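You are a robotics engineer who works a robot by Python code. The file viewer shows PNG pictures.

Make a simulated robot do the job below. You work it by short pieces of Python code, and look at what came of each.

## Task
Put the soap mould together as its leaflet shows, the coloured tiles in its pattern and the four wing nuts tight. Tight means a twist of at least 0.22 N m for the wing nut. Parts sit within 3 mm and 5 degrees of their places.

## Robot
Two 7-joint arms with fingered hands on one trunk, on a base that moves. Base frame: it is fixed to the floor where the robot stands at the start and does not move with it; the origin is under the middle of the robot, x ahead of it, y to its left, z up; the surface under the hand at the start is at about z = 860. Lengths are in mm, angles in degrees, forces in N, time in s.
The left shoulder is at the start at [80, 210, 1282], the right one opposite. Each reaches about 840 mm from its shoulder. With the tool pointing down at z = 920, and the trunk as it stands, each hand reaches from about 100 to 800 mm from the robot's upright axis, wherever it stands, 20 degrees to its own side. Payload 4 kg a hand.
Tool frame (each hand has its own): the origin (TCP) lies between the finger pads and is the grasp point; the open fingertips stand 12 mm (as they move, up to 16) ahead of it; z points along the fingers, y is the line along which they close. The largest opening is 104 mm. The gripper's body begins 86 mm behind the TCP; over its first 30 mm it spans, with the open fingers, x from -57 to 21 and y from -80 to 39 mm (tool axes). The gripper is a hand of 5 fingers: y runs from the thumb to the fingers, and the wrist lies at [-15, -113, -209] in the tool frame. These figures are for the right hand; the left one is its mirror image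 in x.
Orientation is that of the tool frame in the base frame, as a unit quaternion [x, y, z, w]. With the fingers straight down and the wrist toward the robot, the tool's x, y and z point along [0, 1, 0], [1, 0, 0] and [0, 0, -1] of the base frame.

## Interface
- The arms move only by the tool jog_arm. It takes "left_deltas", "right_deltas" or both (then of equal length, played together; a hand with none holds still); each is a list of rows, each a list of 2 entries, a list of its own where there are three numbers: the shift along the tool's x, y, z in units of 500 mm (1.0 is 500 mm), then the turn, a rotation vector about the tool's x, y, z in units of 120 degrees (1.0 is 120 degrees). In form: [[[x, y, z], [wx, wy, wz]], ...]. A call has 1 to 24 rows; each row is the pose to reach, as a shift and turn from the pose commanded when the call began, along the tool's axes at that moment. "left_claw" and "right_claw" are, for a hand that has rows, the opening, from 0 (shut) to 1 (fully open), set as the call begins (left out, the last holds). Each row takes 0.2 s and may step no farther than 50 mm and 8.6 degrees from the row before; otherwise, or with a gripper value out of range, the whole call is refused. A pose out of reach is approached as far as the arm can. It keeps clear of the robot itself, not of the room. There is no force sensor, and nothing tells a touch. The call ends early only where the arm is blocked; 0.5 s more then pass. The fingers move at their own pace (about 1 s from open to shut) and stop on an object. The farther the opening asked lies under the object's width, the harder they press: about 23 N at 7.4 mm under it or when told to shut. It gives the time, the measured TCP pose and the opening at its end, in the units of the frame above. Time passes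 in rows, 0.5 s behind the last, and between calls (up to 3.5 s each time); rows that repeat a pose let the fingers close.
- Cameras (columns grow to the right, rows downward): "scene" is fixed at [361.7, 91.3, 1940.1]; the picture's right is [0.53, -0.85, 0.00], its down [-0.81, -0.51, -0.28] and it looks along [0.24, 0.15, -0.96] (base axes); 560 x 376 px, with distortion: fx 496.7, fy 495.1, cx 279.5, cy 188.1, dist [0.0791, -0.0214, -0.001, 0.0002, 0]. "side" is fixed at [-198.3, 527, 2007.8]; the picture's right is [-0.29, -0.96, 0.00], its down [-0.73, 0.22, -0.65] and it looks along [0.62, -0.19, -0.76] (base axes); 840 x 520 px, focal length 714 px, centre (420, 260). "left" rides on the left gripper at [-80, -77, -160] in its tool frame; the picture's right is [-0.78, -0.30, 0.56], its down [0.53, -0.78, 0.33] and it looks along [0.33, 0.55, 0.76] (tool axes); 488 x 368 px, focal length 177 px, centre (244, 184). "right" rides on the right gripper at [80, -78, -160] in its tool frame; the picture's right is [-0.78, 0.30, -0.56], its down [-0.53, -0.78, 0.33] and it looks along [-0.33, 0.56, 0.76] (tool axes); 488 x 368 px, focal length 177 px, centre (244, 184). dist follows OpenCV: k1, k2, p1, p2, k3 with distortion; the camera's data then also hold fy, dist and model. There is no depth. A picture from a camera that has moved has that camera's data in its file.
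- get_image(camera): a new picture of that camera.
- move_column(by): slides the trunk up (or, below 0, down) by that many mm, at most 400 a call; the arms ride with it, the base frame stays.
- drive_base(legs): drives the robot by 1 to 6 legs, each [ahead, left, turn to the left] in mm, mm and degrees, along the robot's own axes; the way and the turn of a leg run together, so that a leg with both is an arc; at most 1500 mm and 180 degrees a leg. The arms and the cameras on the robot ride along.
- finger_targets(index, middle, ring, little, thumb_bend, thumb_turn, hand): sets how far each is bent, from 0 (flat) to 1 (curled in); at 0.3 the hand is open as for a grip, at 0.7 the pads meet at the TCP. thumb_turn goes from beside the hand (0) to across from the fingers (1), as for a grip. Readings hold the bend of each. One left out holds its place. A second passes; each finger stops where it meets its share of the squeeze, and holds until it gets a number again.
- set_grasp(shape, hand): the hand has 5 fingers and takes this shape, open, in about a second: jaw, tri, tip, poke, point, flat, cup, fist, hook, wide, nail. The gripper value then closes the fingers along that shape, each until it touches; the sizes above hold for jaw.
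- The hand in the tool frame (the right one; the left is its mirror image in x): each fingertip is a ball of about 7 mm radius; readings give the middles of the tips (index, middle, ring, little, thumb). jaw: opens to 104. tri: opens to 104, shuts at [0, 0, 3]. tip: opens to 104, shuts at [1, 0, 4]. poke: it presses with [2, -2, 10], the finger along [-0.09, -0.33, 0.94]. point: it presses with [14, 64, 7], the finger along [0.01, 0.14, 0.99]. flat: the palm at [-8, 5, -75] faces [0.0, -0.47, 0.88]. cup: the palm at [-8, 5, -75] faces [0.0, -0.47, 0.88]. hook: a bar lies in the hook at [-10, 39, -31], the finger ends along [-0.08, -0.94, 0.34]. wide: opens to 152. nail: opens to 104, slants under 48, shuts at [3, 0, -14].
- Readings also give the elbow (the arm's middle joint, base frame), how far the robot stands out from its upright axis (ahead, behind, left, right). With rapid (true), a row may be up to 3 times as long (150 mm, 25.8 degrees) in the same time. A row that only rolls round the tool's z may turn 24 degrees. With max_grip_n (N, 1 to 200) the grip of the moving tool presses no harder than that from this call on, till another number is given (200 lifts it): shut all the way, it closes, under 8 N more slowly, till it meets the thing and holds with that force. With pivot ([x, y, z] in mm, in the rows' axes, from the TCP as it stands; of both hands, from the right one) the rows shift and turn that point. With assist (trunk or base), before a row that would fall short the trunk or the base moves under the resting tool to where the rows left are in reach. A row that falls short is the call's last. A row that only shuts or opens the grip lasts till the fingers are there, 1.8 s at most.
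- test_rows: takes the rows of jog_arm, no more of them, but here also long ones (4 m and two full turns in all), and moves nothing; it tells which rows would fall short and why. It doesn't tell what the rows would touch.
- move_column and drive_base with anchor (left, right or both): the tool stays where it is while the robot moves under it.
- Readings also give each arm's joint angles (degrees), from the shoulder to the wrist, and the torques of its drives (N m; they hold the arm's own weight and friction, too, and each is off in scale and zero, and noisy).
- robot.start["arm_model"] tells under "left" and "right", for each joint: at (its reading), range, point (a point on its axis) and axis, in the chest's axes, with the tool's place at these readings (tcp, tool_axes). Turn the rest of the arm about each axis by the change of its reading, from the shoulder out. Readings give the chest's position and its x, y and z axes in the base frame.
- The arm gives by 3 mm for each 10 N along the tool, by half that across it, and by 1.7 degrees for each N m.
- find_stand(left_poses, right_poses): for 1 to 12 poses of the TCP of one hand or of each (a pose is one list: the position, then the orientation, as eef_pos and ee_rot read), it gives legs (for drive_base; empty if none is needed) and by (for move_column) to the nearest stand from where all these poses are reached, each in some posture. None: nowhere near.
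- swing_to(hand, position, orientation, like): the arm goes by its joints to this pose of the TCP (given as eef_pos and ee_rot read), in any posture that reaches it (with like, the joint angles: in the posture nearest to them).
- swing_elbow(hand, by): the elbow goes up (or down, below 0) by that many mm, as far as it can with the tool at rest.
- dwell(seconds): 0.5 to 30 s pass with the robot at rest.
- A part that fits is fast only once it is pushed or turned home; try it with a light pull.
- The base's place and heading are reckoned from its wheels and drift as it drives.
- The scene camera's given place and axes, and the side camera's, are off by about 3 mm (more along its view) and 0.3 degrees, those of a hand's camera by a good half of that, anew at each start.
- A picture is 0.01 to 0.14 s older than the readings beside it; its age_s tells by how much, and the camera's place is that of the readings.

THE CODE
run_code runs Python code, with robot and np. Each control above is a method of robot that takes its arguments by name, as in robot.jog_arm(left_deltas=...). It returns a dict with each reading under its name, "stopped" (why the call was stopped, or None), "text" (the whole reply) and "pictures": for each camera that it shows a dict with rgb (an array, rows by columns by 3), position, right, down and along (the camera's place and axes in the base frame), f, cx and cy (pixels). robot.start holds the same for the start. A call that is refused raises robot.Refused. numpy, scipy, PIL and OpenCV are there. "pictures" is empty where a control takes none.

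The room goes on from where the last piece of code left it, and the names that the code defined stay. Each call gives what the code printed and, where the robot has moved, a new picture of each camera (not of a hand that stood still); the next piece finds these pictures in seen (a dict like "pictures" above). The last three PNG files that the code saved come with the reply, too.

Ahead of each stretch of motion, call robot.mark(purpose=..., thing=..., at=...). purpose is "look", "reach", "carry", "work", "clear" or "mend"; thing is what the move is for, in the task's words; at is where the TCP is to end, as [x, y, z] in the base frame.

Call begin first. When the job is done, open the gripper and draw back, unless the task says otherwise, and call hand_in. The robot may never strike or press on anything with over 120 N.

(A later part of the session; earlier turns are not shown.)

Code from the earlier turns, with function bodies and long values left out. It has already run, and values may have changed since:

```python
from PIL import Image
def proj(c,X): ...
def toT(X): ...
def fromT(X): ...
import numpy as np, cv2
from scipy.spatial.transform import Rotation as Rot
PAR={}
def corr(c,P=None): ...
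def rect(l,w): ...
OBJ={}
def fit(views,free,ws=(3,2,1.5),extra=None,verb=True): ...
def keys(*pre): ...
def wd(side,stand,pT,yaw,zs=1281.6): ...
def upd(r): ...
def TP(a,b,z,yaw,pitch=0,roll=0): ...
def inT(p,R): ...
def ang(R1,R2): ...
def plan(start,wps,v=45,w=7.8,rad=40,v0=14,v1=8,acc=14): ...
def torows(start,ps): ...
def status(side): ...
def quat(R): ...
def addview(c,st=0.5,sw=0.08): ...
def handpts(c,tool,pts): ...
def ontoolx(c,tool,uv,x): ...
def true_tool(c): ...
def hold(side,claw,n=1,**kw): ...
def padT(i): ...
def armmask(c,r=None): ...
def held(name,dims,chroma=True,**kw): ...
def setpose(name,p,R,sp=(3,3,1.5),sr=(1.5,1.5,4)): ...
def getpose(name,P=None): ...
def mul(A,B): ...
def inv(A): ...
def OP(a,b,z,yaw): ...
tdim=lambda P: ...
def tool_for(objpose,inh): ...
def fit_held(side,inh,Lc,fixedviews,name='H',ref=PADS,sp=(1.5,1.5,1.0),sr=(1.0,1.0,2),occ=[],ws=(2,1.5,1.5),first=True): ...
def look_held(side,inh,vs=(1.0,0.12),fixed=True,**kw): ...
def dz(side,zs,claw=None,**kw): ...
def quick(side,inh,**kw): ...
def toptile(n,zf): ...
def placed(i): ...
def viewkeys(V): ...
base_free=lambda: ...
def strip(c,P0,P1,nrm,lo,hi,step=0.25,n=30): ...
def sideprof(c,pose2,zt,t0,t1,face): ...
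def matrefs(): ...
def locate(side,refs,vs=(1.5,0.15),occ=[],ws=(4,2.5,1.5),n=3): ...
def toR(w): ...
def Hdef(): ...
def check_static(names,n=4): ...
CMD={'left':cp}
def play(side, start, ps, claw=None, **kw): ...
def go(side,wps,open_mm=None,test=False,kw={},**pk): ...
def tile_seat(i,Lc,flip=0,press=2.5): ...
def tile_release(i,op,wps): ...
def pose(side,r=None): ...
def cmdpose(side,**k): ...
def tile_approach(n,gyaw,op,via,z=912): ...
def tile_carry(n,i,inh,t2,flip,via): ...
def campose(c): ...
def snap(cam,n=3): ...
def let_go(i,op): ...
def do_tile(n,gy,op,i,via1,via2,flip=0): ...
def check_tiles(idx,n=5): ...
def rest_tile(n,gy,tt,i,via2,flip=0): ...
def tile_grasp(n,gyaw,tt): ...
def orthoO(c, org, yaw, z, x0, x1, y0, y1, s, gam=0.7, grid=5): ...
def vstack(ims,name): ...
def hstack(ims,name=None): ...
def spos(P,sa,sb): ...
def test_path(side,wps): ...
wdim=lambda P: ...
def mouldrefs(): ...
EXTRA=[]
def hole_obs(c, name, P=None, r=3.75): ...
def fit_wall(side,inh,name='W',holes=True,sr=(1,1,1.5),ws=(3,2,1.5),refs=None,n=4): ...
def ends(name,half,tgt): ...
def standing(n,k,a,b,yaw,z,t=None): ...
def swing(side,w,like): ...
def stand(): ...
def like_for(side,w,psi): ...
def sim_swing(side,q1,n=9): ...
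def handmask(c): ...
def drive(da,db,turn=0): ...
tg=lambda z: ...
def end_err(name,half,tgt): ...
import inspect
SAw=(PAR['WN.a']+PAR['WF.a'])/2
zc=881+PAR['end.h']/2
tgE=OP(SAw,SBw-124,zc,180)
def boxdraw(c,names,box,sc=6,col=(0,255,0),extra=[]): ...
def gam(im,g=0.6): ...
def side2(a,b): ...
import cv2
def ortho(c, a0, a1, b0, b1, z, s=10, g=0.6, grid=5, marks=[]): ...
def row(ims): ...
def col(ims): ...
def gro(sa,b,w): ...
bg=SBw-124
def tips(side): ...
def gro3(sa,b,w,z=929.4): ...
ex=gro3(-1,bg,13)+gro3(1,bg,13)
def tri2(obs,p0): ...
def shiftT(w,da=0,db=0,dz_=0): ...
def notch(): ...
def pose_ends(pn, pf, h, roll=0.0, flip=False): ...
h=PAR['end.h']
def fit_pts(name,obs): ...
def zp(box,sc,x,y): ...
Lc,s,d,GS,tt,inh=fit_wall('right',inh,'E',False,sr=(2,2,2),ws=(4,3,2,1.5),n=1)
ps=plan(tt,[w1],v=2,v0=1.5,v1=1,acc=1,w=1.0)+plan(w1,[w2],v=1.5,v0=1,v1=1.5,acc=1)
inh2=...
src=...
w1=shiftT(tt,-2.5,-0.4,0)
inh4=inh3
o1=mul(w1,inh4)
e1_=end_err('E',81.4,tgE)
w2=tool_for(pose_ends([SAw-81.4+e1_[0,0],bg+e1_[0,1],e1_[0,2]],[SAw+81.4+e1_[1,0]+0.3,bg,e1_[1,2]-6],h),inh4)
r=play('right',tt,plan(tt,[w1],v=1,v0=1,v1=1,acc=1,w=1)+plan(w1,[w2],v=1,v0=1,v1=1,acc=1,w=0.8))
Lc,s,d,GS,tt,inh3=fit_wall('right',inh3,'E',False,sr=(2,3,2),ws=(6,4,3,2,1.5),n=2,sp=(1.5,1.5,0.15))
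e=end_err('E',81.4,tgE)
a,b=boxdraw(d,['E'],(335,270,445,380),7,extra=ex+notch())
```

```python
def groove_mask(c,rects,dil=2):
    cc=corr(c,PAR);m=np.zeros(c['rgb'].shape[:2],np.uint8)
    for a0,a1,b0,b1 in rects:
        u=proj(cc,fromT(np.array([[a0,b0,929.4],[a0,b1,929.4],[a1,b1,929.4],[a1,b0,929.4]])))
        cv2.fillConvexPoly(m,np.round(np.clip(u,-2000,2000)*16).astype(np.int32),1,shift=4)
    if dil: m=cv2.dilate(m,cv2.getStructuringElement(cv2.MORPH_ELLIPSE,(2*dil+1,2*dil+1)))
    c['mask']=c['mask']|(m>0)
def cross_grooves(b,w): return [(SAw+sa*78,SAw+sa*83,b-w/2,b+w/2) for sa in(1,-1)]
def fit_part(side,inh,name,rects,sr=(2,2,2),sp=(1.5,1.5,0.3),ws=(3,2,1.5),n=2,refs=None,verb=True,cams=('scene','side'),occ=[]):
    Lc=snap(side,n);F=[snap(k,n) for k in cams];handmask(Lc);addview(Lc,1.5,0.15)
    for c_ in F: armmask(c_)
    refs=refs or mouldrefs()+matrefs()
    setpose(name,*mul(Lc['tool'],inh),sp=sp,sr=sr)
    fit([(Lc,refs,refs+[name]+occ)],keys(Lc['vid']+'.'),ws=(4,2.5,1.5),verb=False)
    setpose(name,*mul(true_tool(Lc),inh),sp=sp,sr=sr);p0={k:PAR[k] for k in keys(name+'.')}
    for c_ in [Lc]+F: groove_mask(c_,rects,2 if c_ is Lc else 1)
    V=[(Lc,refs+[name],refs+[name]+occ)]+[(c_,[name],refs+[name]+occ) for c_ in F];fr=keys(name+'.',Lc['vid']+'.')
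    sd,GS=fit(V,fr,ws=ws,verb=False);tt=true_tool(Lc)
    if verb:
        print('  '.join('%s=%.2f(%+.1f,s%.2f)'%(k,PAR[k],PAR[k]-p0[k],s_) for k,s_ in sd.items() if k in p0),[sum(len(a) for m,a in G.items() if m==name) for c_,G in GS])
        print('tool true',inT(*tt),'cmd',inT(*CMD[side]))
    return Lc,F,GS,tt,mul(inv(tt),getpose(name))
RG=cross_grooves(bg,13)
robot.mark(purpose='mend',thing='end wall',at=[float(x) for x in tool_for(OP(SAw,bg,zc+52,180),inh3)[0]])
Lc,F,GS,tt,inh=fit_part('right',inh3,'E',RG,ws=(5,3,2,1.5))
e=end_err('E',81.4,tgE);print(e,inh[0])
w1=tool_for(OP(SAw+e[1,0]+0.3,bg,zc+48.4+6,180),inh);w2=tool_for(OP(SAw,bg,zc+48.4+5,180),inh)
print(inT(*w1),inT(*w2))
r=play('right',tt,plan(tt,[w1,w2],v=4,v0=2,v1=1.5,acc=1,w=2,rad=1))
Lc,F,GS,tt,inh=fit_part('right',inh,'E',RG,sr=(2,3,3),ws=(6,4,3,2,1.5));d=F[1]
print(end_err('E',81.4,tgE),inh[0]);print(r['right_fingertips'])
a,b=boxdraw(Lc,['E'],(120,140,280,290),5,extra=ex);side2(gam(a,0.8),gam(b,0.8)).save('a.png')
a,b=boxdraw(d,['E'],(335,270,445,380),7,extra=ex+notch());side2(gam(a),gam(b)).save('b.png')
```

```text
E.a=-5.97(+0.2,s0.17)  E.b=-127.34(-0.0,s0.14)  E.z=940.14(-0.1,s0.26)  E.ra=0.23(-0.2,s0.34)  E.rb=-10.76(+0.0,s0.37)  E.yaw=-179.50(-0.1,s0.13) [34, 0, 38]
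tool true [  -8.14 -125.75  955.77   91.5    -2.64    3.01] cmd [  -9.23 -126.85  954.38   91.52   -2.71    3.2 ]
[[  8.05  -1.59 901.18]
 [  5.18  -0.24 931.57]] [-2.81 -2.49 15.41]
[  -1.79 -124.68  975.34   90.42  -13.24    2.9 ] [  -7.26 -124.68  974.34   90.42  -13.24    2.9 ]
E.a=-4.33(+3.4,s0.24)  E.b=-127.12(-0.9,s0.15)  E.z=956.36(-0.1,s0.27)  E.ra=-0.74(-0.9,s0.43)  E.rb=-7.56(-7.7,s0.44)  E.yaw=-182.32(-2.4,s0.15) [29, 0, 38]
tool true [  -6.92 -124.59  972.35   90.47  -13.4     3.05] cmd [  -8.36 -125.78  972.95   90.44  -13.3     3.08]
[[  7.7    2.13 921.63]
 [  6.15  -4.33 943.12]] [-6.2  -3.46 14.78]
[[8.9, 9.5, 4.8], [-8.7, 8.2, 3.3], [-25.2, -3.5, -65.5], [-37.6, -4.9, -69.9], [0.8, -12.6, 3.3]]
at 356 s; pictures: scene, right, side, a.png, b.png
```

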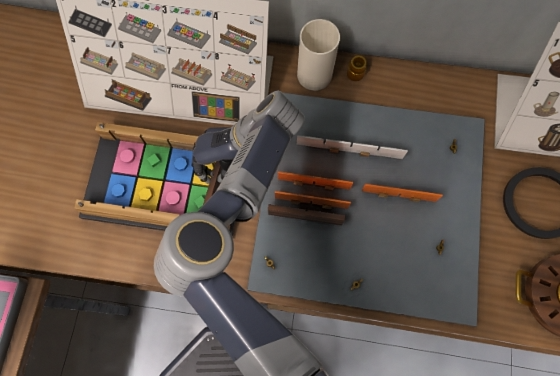

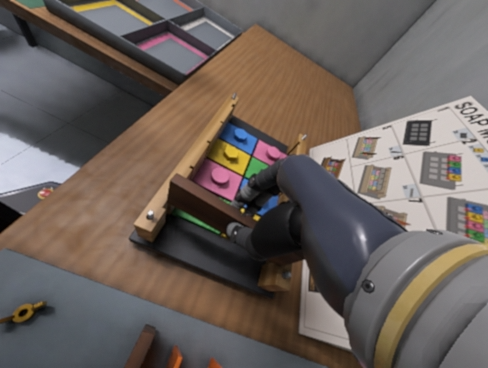

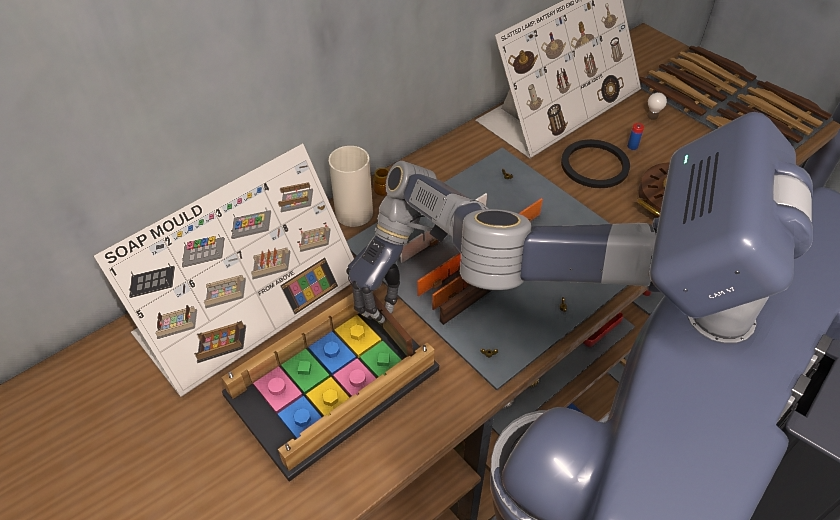

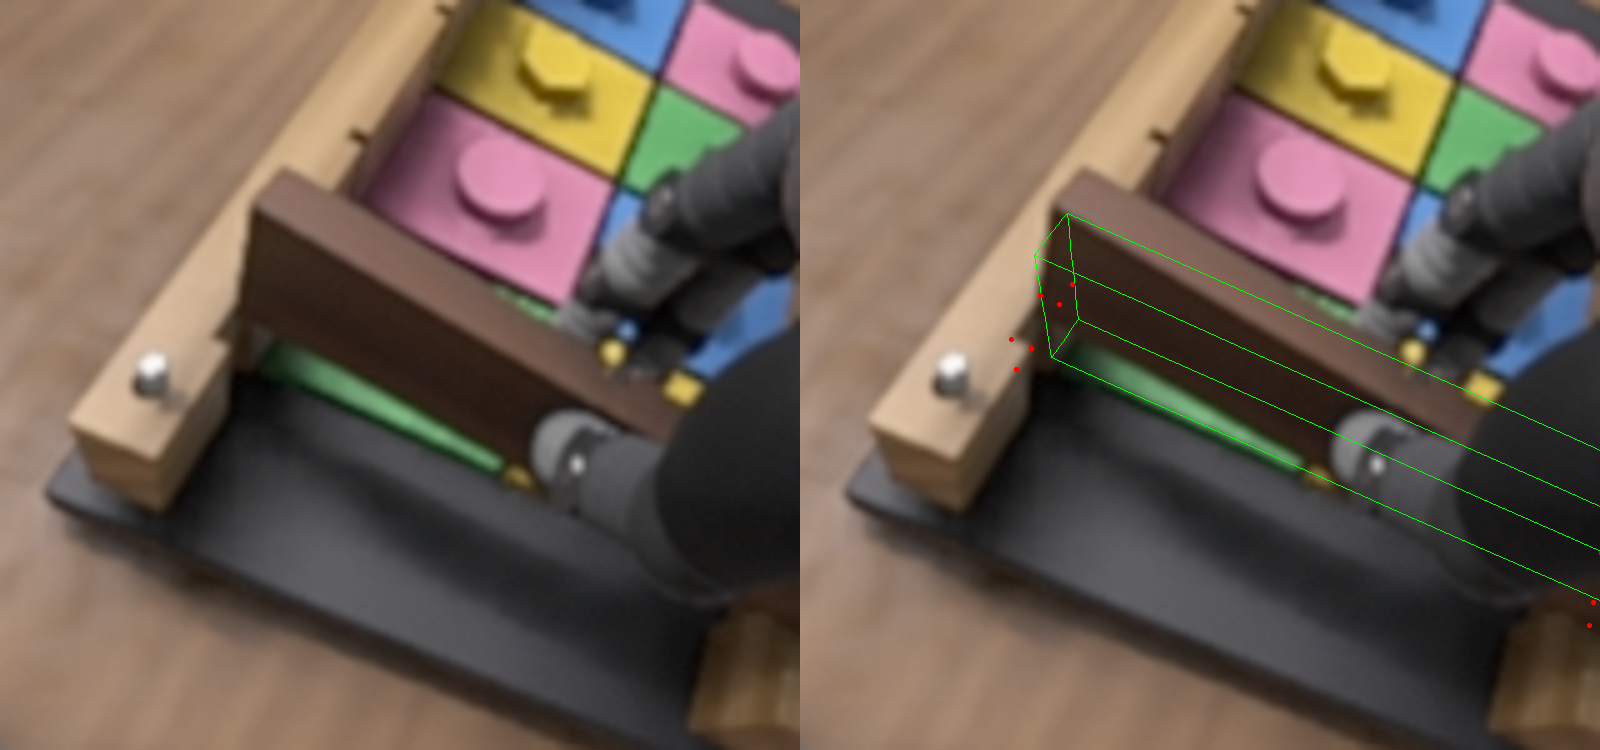

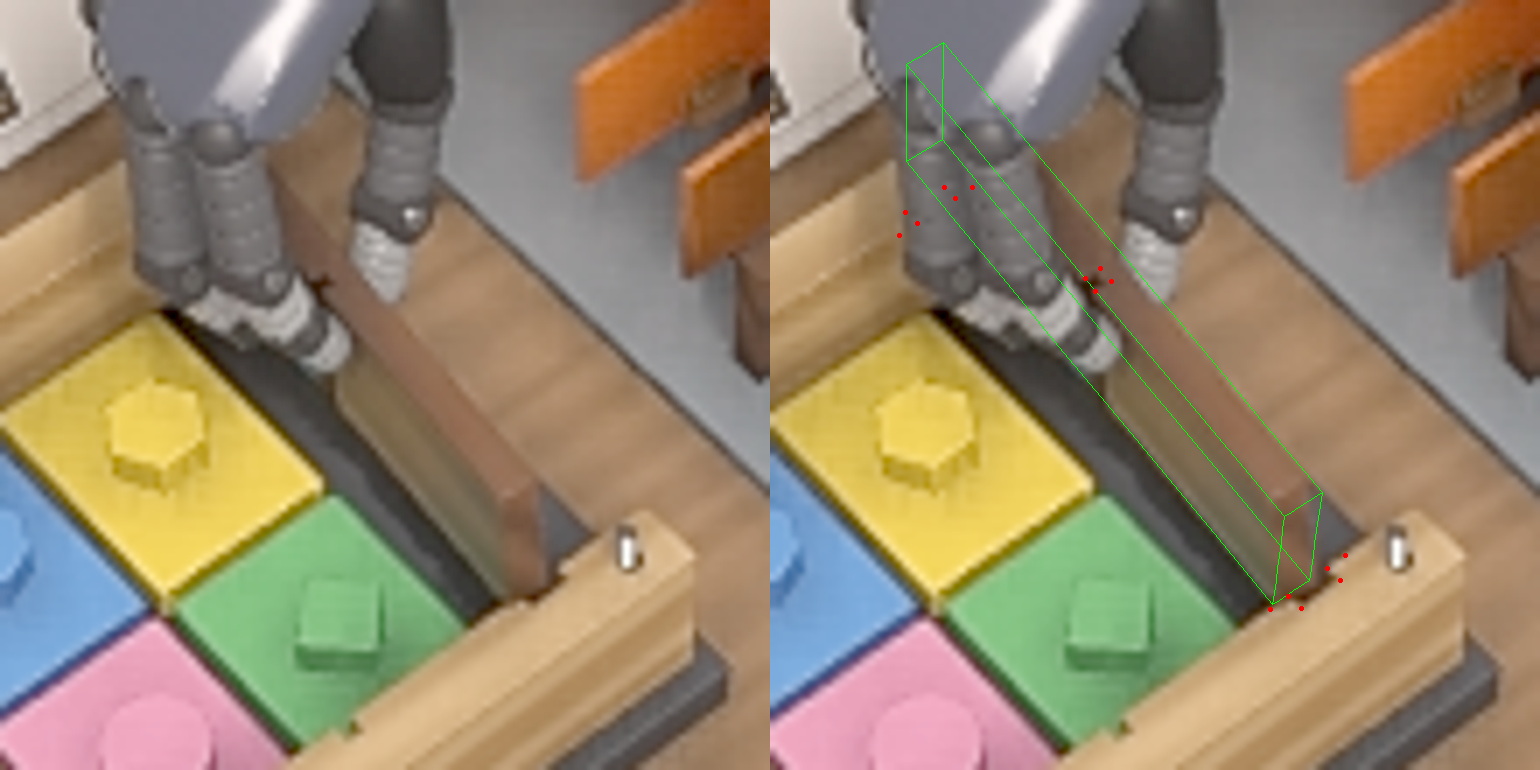

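```python
EDG=[(0,1),(1,2),(2,3),(3,0),(4,5),(5,6),(6,7),(7,4),(0,4),(1,5),(2,6),(3,7)]
FAC=[(0,1,2,3),(4,5,6,7),(0,1,5,4),(1,2,6,5),(2,3,7,6),(3,0,4,7)]
def grads(c):
    if 'gxy' not in c:
        L=cv2.cvtColor(np.asarray(c['rgb']).astype(np.float32)/255,cv2.COLOR_RGB2Lab);L=cv2.GaussianBlur(L,(0,0),0.7)
        c['gxy']=(cv2.Sobel(L,cv2.CV_32F,1,0,ksize=3)/8,cv2.Sobel(L,cv2.CV_32F,0,1,ksize=3)/8)
    return c['gxy']
def boxes_T(names):
    o=[]
    for n in names:
        V=toT(OBJ[n]['f'](PAR));o.append((V.min(0),V.max(0)))
    return o
def hidden(PT,CT,BX):
    h=np.zeros(len(PT),bool);D=CT-PT
    for lo,hi in BX:
        with np.errstate(divide='ignore',invalid='ignore'):
            t1=(lo+0.3-PT)/D;t2=(hi-0.3-PT)/D
        tn=np.minimum(t1,t2).max(1);tf=np.maximum(t1,t2).min(1);h|=(tf>np.maximum(tn,0))&(tn<1)
    return h
def edge_score(cs,pose_,dims,BX,cap=4.):
    l,w,h=dims;V=np.vstack([np.c_[rect(l,w),np.full(4,-h/2)],np.c_[rect(l,w),np.full(4,h/2)]])@pose_[1].T+pose_[0];tot=0
    for c,cc in cs:
        vis=[(np.mean(V[list(f)],0)-pose_[0])@(cc['position']-np.mean(V[list(f)],0))>0 for f in FAC];P=[];D=[];Wt=[]
        for i,j in EDG:
            k=sum(v for f,v in zip(FAC,vis) if i in f and j in f)
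            if not k: continue
            Ln=np.linalg.norm(V[j]-V[i]);m=max(2,int(Ln/3));t=(np.arange(m)+.5)/m;P.append(V[i]+t[:,None]*(V[j]-V[i]));D.append(np.tile((V[j]-V[i])/Ln,(m,1)))
        P=np.vstack(P);D=np.vstack(D);u=proj(cc,P);n=proj(cc,P+D)-u;n=np.c_[-n[:,1],n[:,0]];n/=np.linalg.norm(n,axis=1)[:,None]+1e-9
        H,W=c['mask'].shape;ui=np.round(u).astype(int);ok=(ui[:,0]>1)&(ui[:,0]<W-2)&(ui[:,1]>1)&(ui[:,1]<H-2);ok[ok]&=~c['mask'][ui[ok,1],ui[ok,0]];ok&=~hidden(toT(P),toT(cc['position']),BX)
        if not ok.any(): continue
        gx,gy=grads(c);m_=u[ok].astype(np.float32)[None];a=cv2.remap(gx,m_,None,cv2.INTER_LINEAR)[0];b=cv2.remap(gy,m_,None,cv2.INTER_LINEAR)[0];n=n[ok]
        gn=np.linalg.norm(a*n[:,:1]+b*n[:,1:],axis=1);gt=np.linalg.norm(-a*n[:,1:]+b*n[:,:1],axis=1)
        g=np.maximum(gn-1.5*gt,0);tot+=np.sum(g/(g+cap/2)-0.3)
    return tot
def coarse(cs,tt,inh,dims,BX,ry=8,rp=6,pin=(0,-2.5,3),verb=False):
    pin=np.array(pin,float)
    def mk(x):
        Rr=Rot.from_rotvec(np.radians([x[2],x[1],x[0]])).as_matrix();return (pin+Rr@(inh[0]-pin)+[x[3],x[4],0],Rr@inh[1])
    f=lambda x:edge_score(cs,mul(tt,mk(x)),dims,BX)-0.3*(x[3]**2+x[4]**2)-0.3*x[2]**2
    G=[(f([y,p,0,0,0]),y,p) for y in np.arange(-ry,ry+.1,1.) for p in np.arange(-rp,rp+.1,1.5)];G.sort(reverse=True);best=None
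    from scipy.optimize import minimize
    for g in G[:4]:
        x0=np.array([g[1],g[2],0,0,0]);o=minimize(lambda x:-f(x),x0,method='Nelder-Mead',options=dict(initial_simplex=np.vstack([x0,x0+np.diag([.6,1,1,1,1])]),maxfev=160,xatol=.05,fatol=.1))
        if verb: print(np.round(g,1),np.round(o.x,1),round(-o.fun,1))
        if best is None or o.fun<best.fun: best=o
    return mk(best.x)
DIMS={'E':lambda:(PAR['end.l'],PAR['end.t'],PAR['end.h'])}
def fit_part(side,inh,name,rects,sr=(1.5,1.5,1.5),sp=(1.5,1.5,0.3),ws=(2,1.5),n=2,refs=None,verb=True,cams=('scene','side'),occ=[],ry=8,rp=6):
    Lc=snap(side,n);F=[snap(k,n) for k in cams];handmask(Lc);addview(Lc,1.5,0.15)
    for c_ in F: armmask(c_)
    refs=refs or mouldrefs()+matrefs()
    setpose(name,*mul(Lc['tool'],inh),sp=sp,sr=sr)
    fit([(Lc,refs,refs+[name]+occ)],keys(Lc['vid']+'.'),ws=(4,2.5,1.5),verb=False)
    for c_ in [Lc]+F: groove_mask(c_,rects,2 if c_ is Lc else 1)
    inh1=coarse([(c_,corr(c_,PAR)) for c_ in [Lc]+F],true_tool(Lc),inh,DIMS[name](),boxes_T(EXTRA),ry,rp) if ry else inh
    setpose(name,*mul(true_tool(Lc),inh),sp=sp,sr=sr);p0={k:PAR[k] for k in keys(name+'.')}
    setpose(name,*mul(true_tool(Lc),inh1),sp=sp,sr=sr)
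    V=[(Lc,refs+[name],refs+[name]+occ)]+[(c_,[name],refs+[name]+occ) for c_ in F];fr=keys(name+'.',Lc['vid']+'.')
    sd,GS=fit(V,fr,ws=ws,verb=False);tt=true_tool(Lc)
    if verb:
        print('  '.join('%s=%.2f(%+.1f,s%.2f)'%(k,PAR[k],PAR[k]-p0[k],s_) for k,s_ in sd.items() if k in p0),[sum(len(a) for m,a in G.items() if m==name) for c_,G in GS])
        print('tool true',inT(*tt),'cmd',inT(*CMD[side]))
    return Lc,F,GS,tt,mul(inv(tt),getpose(name))
import time as _t
inh_=mul(inv(w2),OP(SAw,bg,zc+48.4+5,180));t0=_t.time()
Lc,F,GS,tt,inh=fit_part('right',inh_,'E',RG);d=F[1];print(_t.time()-t0)
print(end_err('E',81.4,tgE),inh[0])
a,b=boxdraw(Lc,['E'],(120,140,280,290),5,extra=ex);side2(gam(a,0.8),gam(b,0.8)).save('a.png')
a,b=boxdraw(d,['E'],(335,270,445,380),7,extra=ex+notch());side2(gam(a),gam(b)).save('b.png')
```

```text
E.a=-7.10(+0.6,s0.17)  E.b=-126.25(-0.0,s0.12)  E.z=956.87(+0.3,s0.26)  E.ra=-1.69(-1.9,s0.33)  E.rb=1.14(+1.0,s0.35)  E.yaw=176.64(+356.6,s0.11) [49, 0, 46]
tool true [  -6.88 -124.63  972.31   90.46  -13.41    3.08] cmd [  -8.36 -125.78  972.95   90.44  -13.3     3.08]
19.167871952056885
[[  0.64   4.16 934.16]
 [  0.33  -5.41 931.22]] [-3.35 -2.49 14.95]
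at 358 s; pictures: a.png, b.png
```

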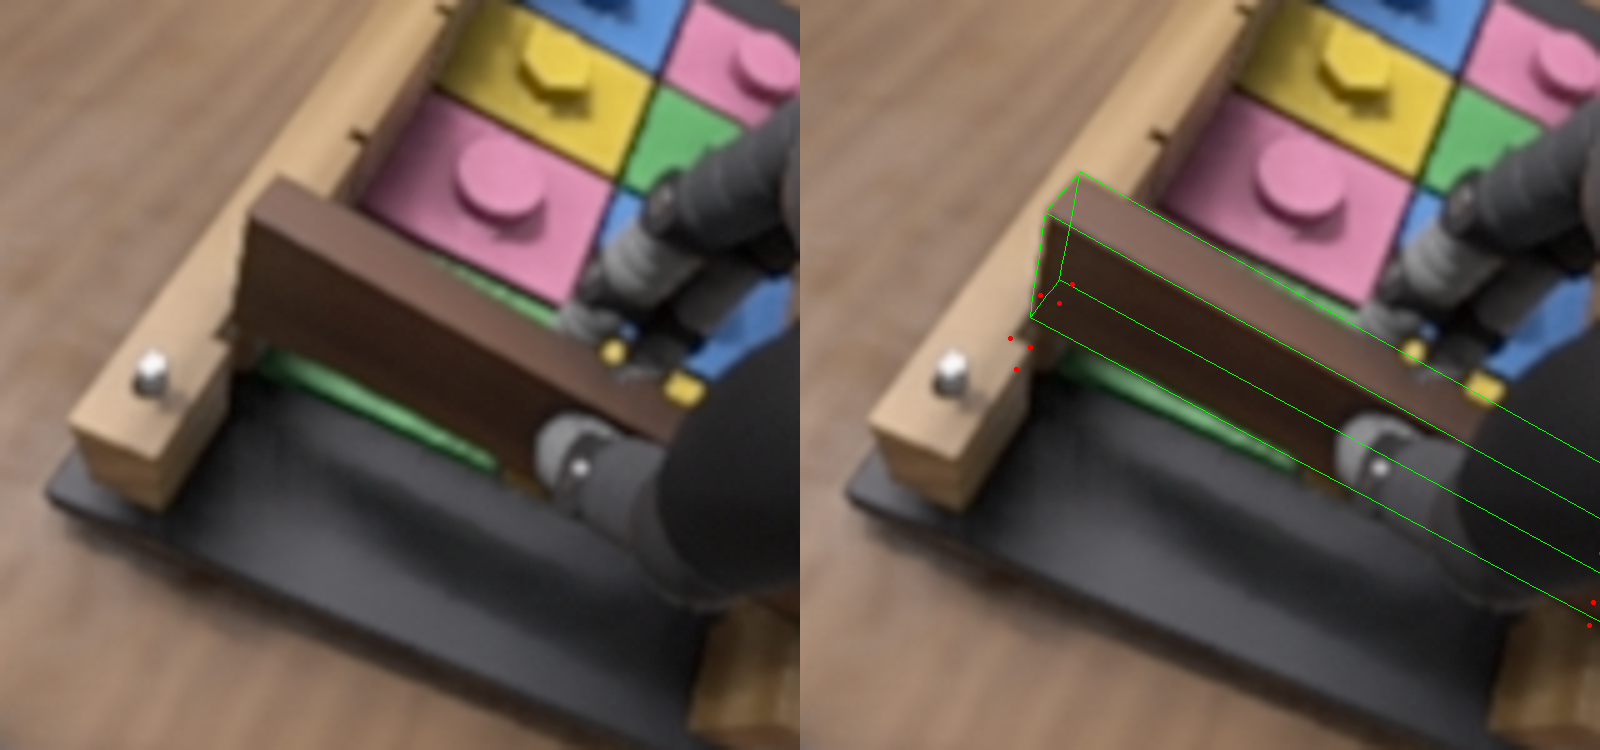

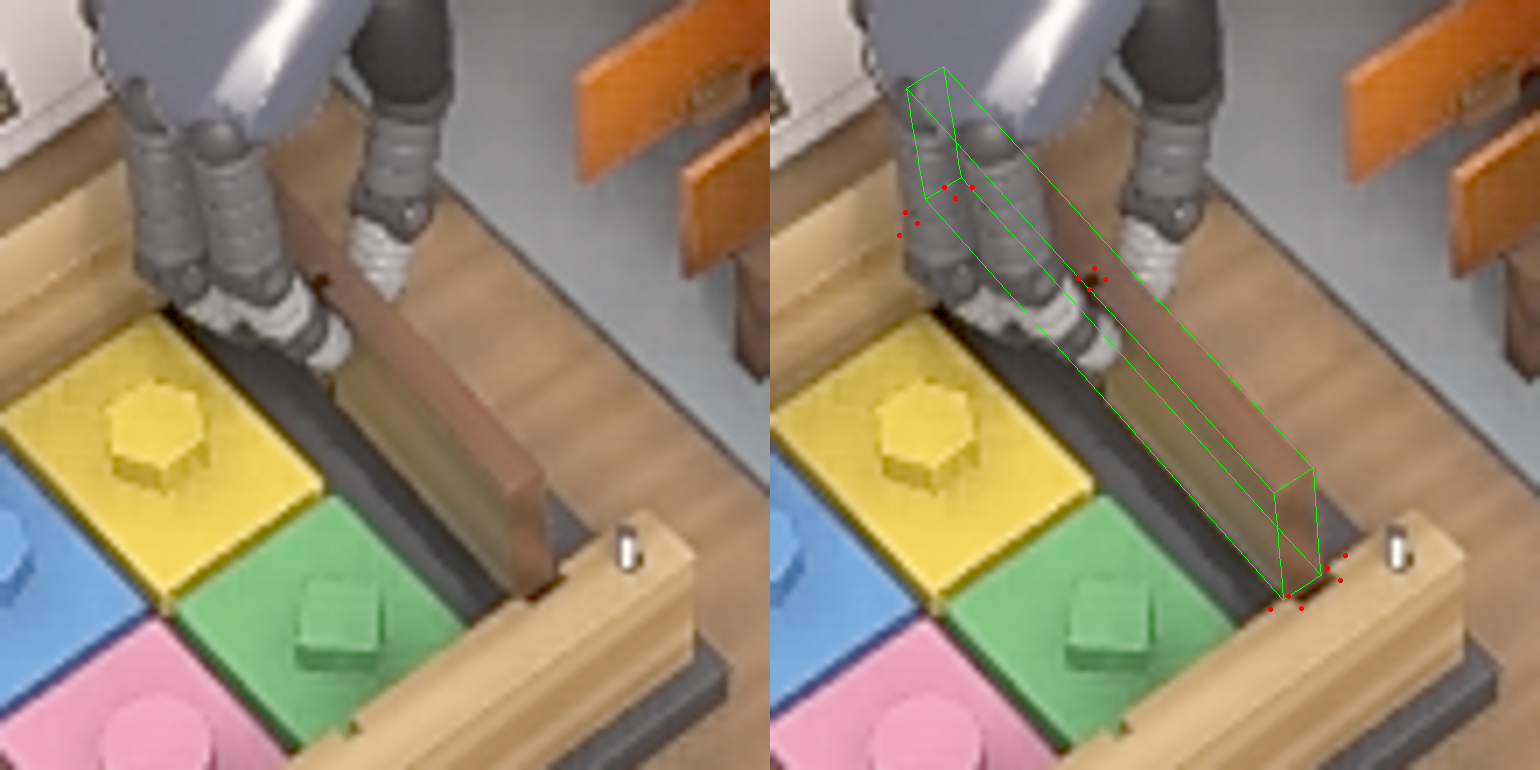

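```python
robot.mark(purpose='carry',thing='end wall',at=[float(x) for x in tool_for(OP(SAw,bg,zc,180),inh)[0]])
w=tool_for(OP(SAw,bg,zc+48.4+3.5,179.3),inh)
r=play('right',tt,plan(tt,[w],v=2,v0=1.5,v1=1,acc=1,w=1.2),7/104,max_grip_n=200);status('right');print(r['right_fingertips'])
def watch(side,box,n=8,sc=3):
    ims=[];prev=None
    for i in range(n):
        r=robot.get_image(camera=side);x=np.asarray(r['pictures'][side]['rgb']);ims.append(gam(Image.fromarray(x).crop(box).resize(((box[2]-box[0])*sc,(box[3]-box[1])*sc),Image.BICUBIC),0.8))
        y=cv2.GaussianBlur(x[box[1]:box[3],box[0]:box[2]].astype(np.float32),(0,0),1)
        if prev is not None: print('%.1f'%np.percentile(np.abs(y-prev).max(2),99),end=' ')
        prev=y
    print();return ims
ims=watch('right',(150,160,280,260),8)
Lc,F,GS,tt,inh=fit_part('right',inh,'E',RG,ry=5,rp=3);d=F[1];print(end_err('E',81.4,tgE),inh[0])
ims2=watch('right',(150,160,280,260),4)
col([row(ims[:4]),row(ims[4:]),row(ims2)]).save('a.png')
```

```text
t=359.7 right T [  -8.07 -127.12  973.1    92.75  -12.34    4.05] w 7.3 q [-32.7, 88.9, 116.9, 57.2, -67.5, -91.3, -108.6] elbowT [-208. -181. 1289.] stopped None
[[8.9, 9.5, 4.8], [-8.1, 9.1, 4.3], [-25.2, -3.5, -65.5], [-37.6, -4.9, -69.9], [-0.3, -14.0, 3.8]]
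24.3 19.8 6.3 14.3 17.2 18.1 17.2 
E.a=-8.83(-0.7,s0.16)  E.b=-126.51(-0.1,s0.11)  E.z=957.09(+0.1,s0.24)  E.ra=0.57(+0.8,s0.31)  E.rb=1.06(+1.1,s0.30)  E.yaw=179.91(+1.1,s0.10) [54, 0, 55]
tool true [  -8.35 -125.36  972.39   92.69  -12.39    4.1 ] cmd [  -9.68 -126.33  973.22   93.18  -12.4     4.15]
[[ -1.2    0.19 934.42]
 [ -1.22  -0.05 931.4 ]] [-2.7  -2.4  14.91]
16.7 21.9 11.1
at 364 s; pictures: scene, side, a.png
```

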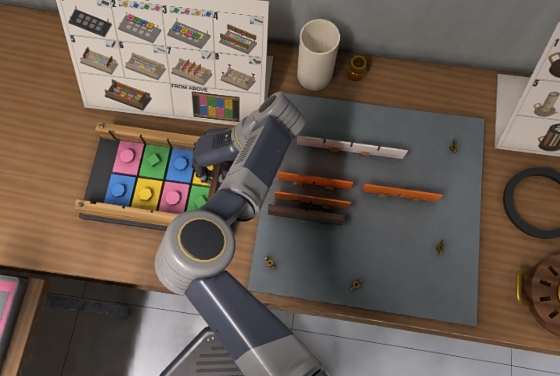

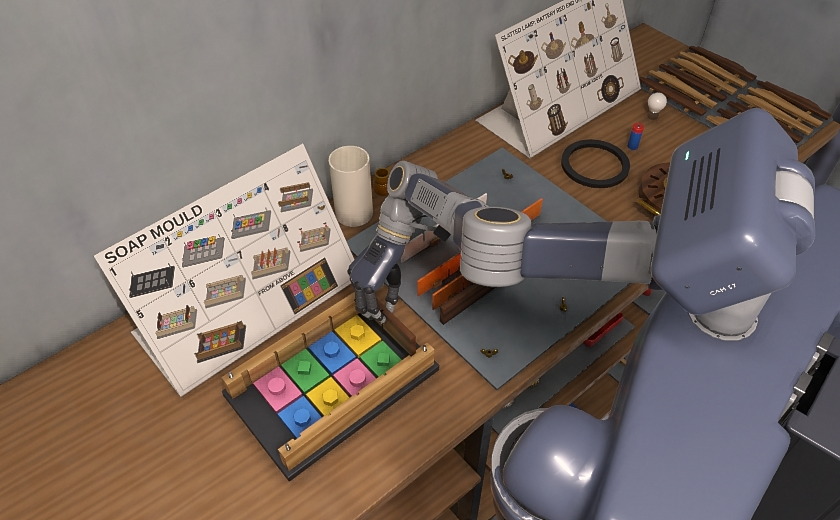

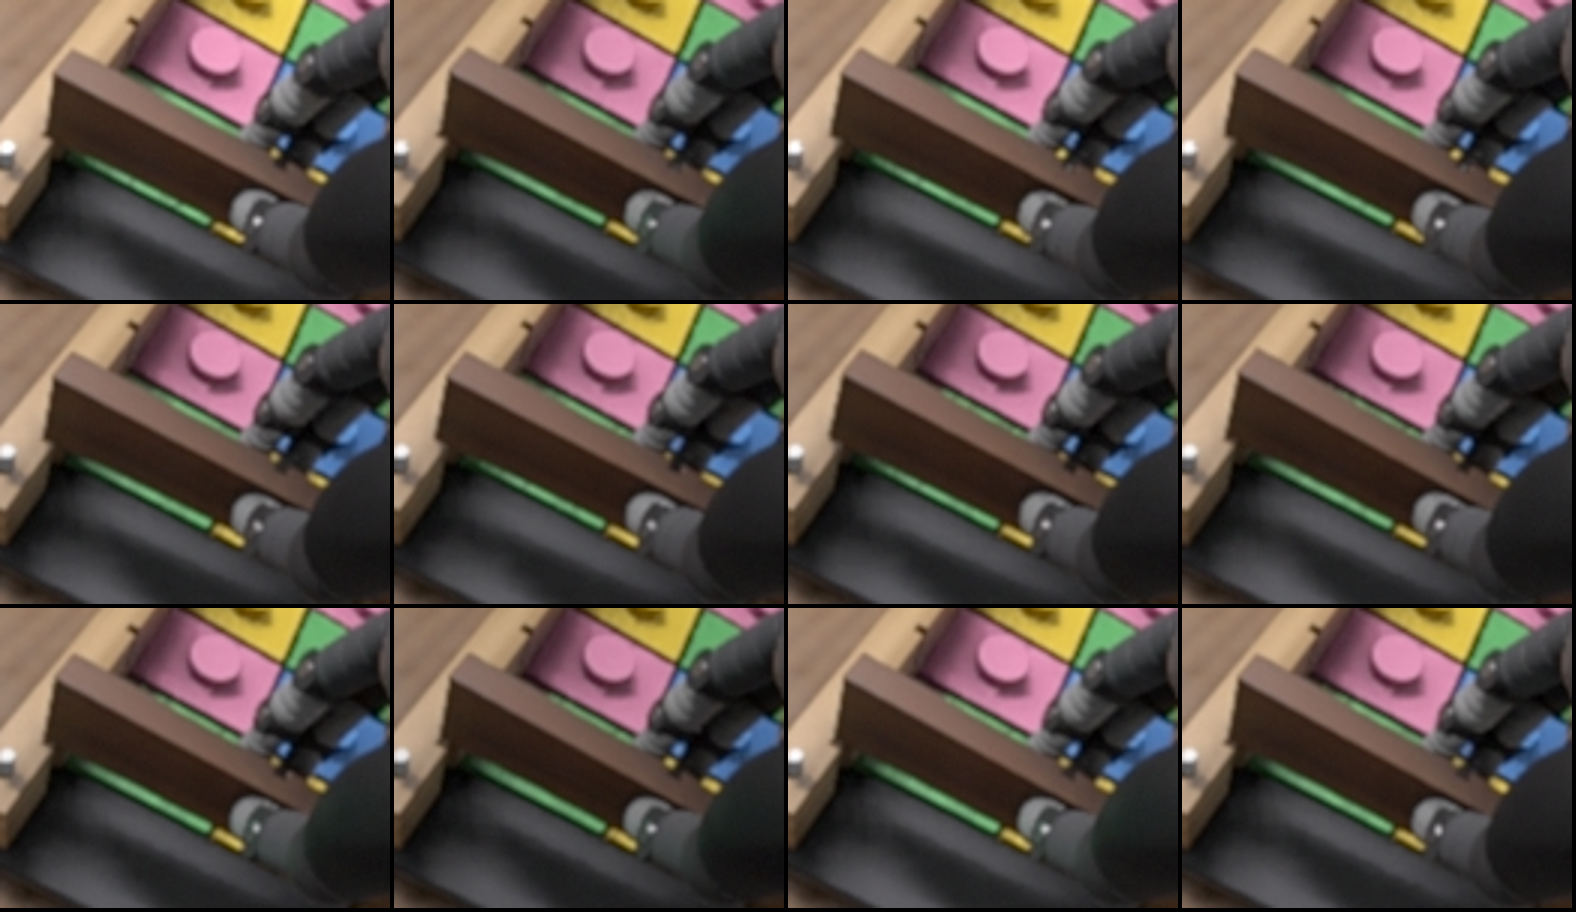

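```python
Lc,F,GS,tt,inh=fit_part('right',inh,'E',RG,ry=3,rp=3,n=3);print(end_err('E',81.4,tgE),inh[0])
w1=tool_for(OP(SAw,bg,zc+48.4+1.5,180),inh);w2=tool_for(OP(SAw,bg,zc+48.4-3.5,180),inh)
ps=plan(tt,[w1],v=1.5,v0=1.5,v1=1,acc=1,w=1.0)+plan(w1,[w2],v=0.6,v0=0.6,v1=0.6,acc=1)
r=play('right',tt,ps)
Lc,F,GS,tt,inh2=fit_part('right',inh,'E',RG,ry=4,rp=4.5,n=2);d=F[1];e=end_err('E',81.4,tgE);print(e,inh2[0])
a,b=boxdraw(Lc,['E'],(130,160,200,220),11,extra=ex);side2(gam(a,0.8),gam(b,0.8)).save('a.png')
a,b=boxdraw(d,['E'],(335,270,445,380),7,extra=ex+notch());side2(gam(a),gam(b)).save('b.png')
```

```text
E.a=-8.53(+0.3,s0.16)  E.b=-126.40(-0.0,s0.11)  E.z=957.07(-0.0,s0.25)  E.ra=0.65(+0.1,s0.31)  E.rb=0.13(-1.0,s0.32)  E.yaw=179.52(-0.4,s0.10) [53, 0, 55]
tool true [  -8.37 -125.31  972.32   92.7   -12.44    4.09] cmd [  -9.68 -126.33  973.22   93.18  -12.4     4.15]
[[ -0.51   0.9  933.07]
 [ -0.52  -0.47 932.69]] [-3.01 -2.35 14.81]
E.a=-8.07(-0.1,s0.16)  E.b=-126.33(+0.0,s0.13)  E.z=950.74(+0.0,s0.26)  E.ra=0.76(+0.6,s0.42)  E.rb=-0.22(-0.1,s0.34)  E.yaw=-179.81(-0.2,s0.11) [39, 0, 50]
tool true [  -7.94 -125.13  966.01   93.58  -12.21    3.43] cmd [  -9.26 -126.09  966.23   93.67  -12.3     3.41]
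[[  0.09   0.05 926.23]
 [  0.09   0.6  926.87]] [-2.96 -2.32 14.84]
at 372 s; pictures: scene, right, side, a.png, b.png
```

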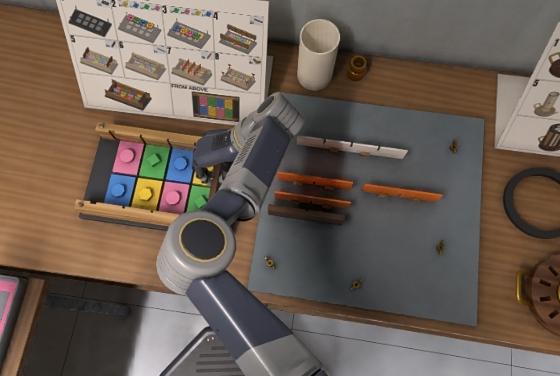

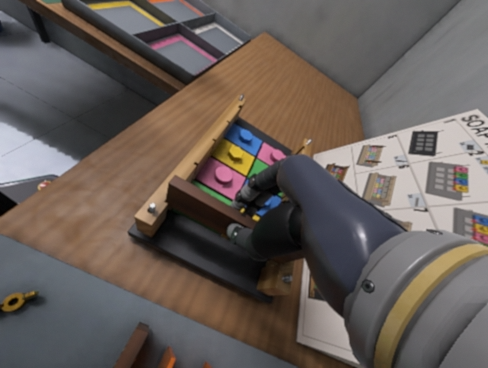

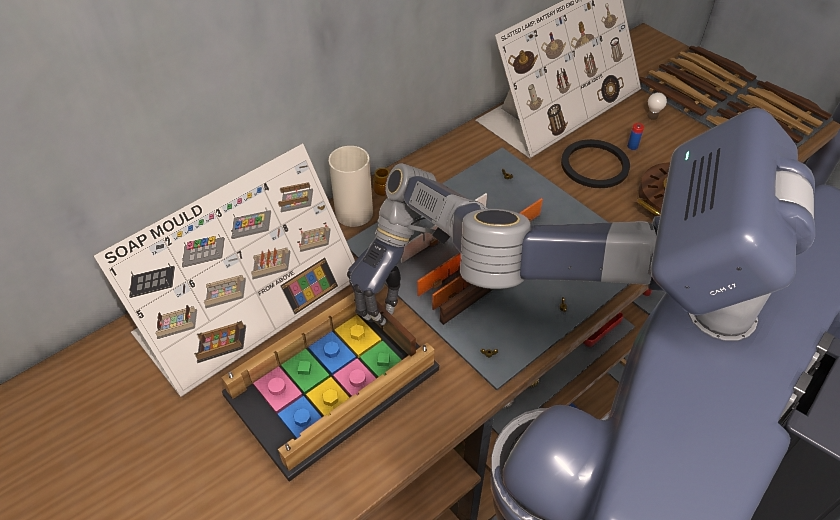

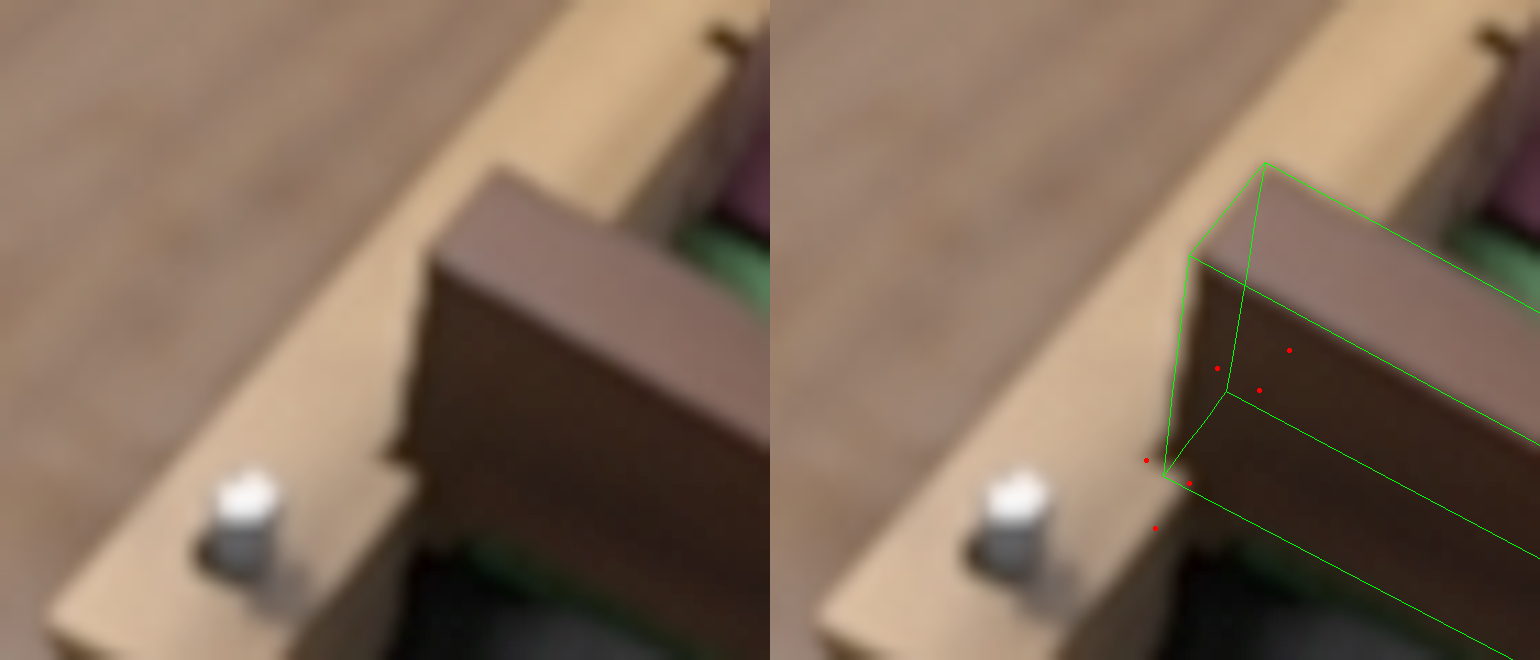

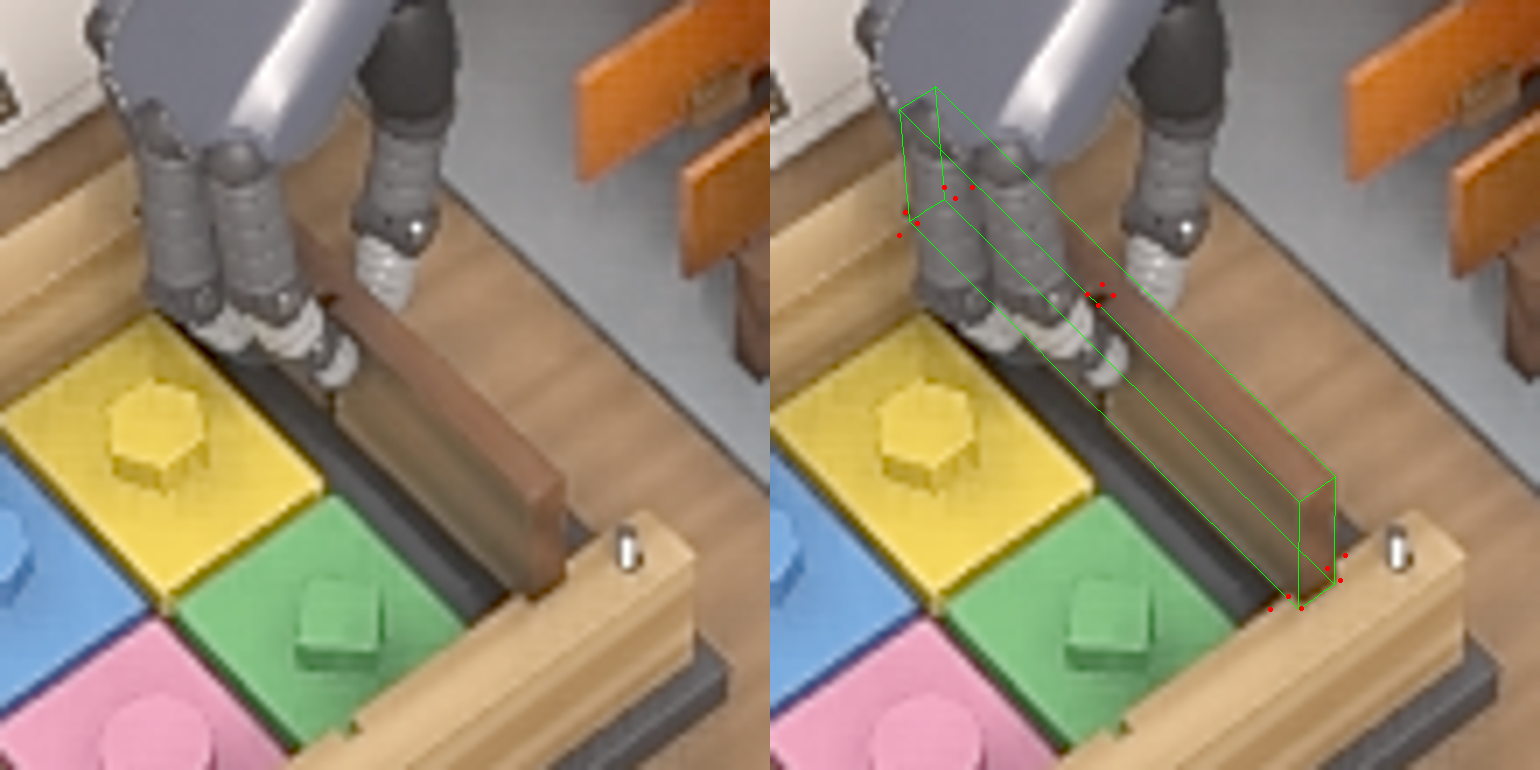

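```python
inh=inh2
w=shiftT(tt,-0.2,0,-11);r=play('right',tt,plan(tt,[w],v=2.5,v0=1.5,v1=2,acc=1))
Lc,F,GS,tt,inh2=fit_part('right',inh,'E',RG,ry=2,rp=6,n=1);d=F[1];e=end_err('E',81.4,tgE);print(e,inh2[0])
a,b=boxdraw(d,['E'],(335,270,445,380),7,extra=ex+notch());side2(gam(a),gam(b)).save('a.png')
if e[:,2].max()<919 and abs(e[0,2]-e[1,2])<4.5:
    w=shiftT(tt,SAw-PAR['E.a'],bg-PAR['E.b'],zc-2-PAR['E.z']);r=play('right',tt,plan(tt,[w],v=5,v0=2,v1=2,acc=1.5))
    Lc,F,GS,tt,inh2=fit_part('right',inh2,'E',RG,ry=2,rp=3,n=2,sp=(1.5,1.5,1.5));d=F[1];e=end_err('E',81.4,tgE);print(e,inh2[0])
    a,b=boxdraw(Lc,['E'],(120,140,280,290),5,extra=ex);side2(gam(a,0.8),gam(b,0.8)).save('b.png')
    a,b=boxdraw(d,['E'],(335,270,445,380),7,extra=ex+notch());side2(gam(a),gam(b)).save('c.png')
```

```text
E.a=-8.75(-0.1,s0.18)  E.b=-126.52(-0.1,s0.13)  E.z=939.62(-0.2,s0.26)  E.ra=0.47(-0.3,s0.33)  E.rb=-0.27(-0.1,s0.38)  E.yaw=-179.66(+0.1,s0.13) [43, 0, 39]
tool true [  -8.59 -125.24  955.06   93.58  -12.28    3.47] cmd [  -9.46 -126.09  955.23   93.67  -12.3     3.41]
[[ -0.56  -0.47 915.04]
 [ -0.56   0.48 915.82]] [-2.98 -2.43 15.01]
E.a=-10.43(-1.8,s1.50)  E.b=-125.66(-0.8,s0.67)  E.z=904.47(+0.3,s0.73)  E.ra=-0.17(-0.9,s1.25)  E.rb=1.23(+1.6,s0.85)  E.yaw=-179.40(+0.3,s0.54) [18, 0, 18]
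tool true [  -8.53 -123.68  919.6    93.51  -12.18    3.72] cmd [  -8.79 -125.9   918.8    93.67  -12.3     3.41]
[[ -2.86  -0.25 882.04]
 [ -2.91   1.46 878.53]] [-1.13 -3.05 15.02]
at 381 s; pictures: scene, right, side, a.png, b.png, c.png
```

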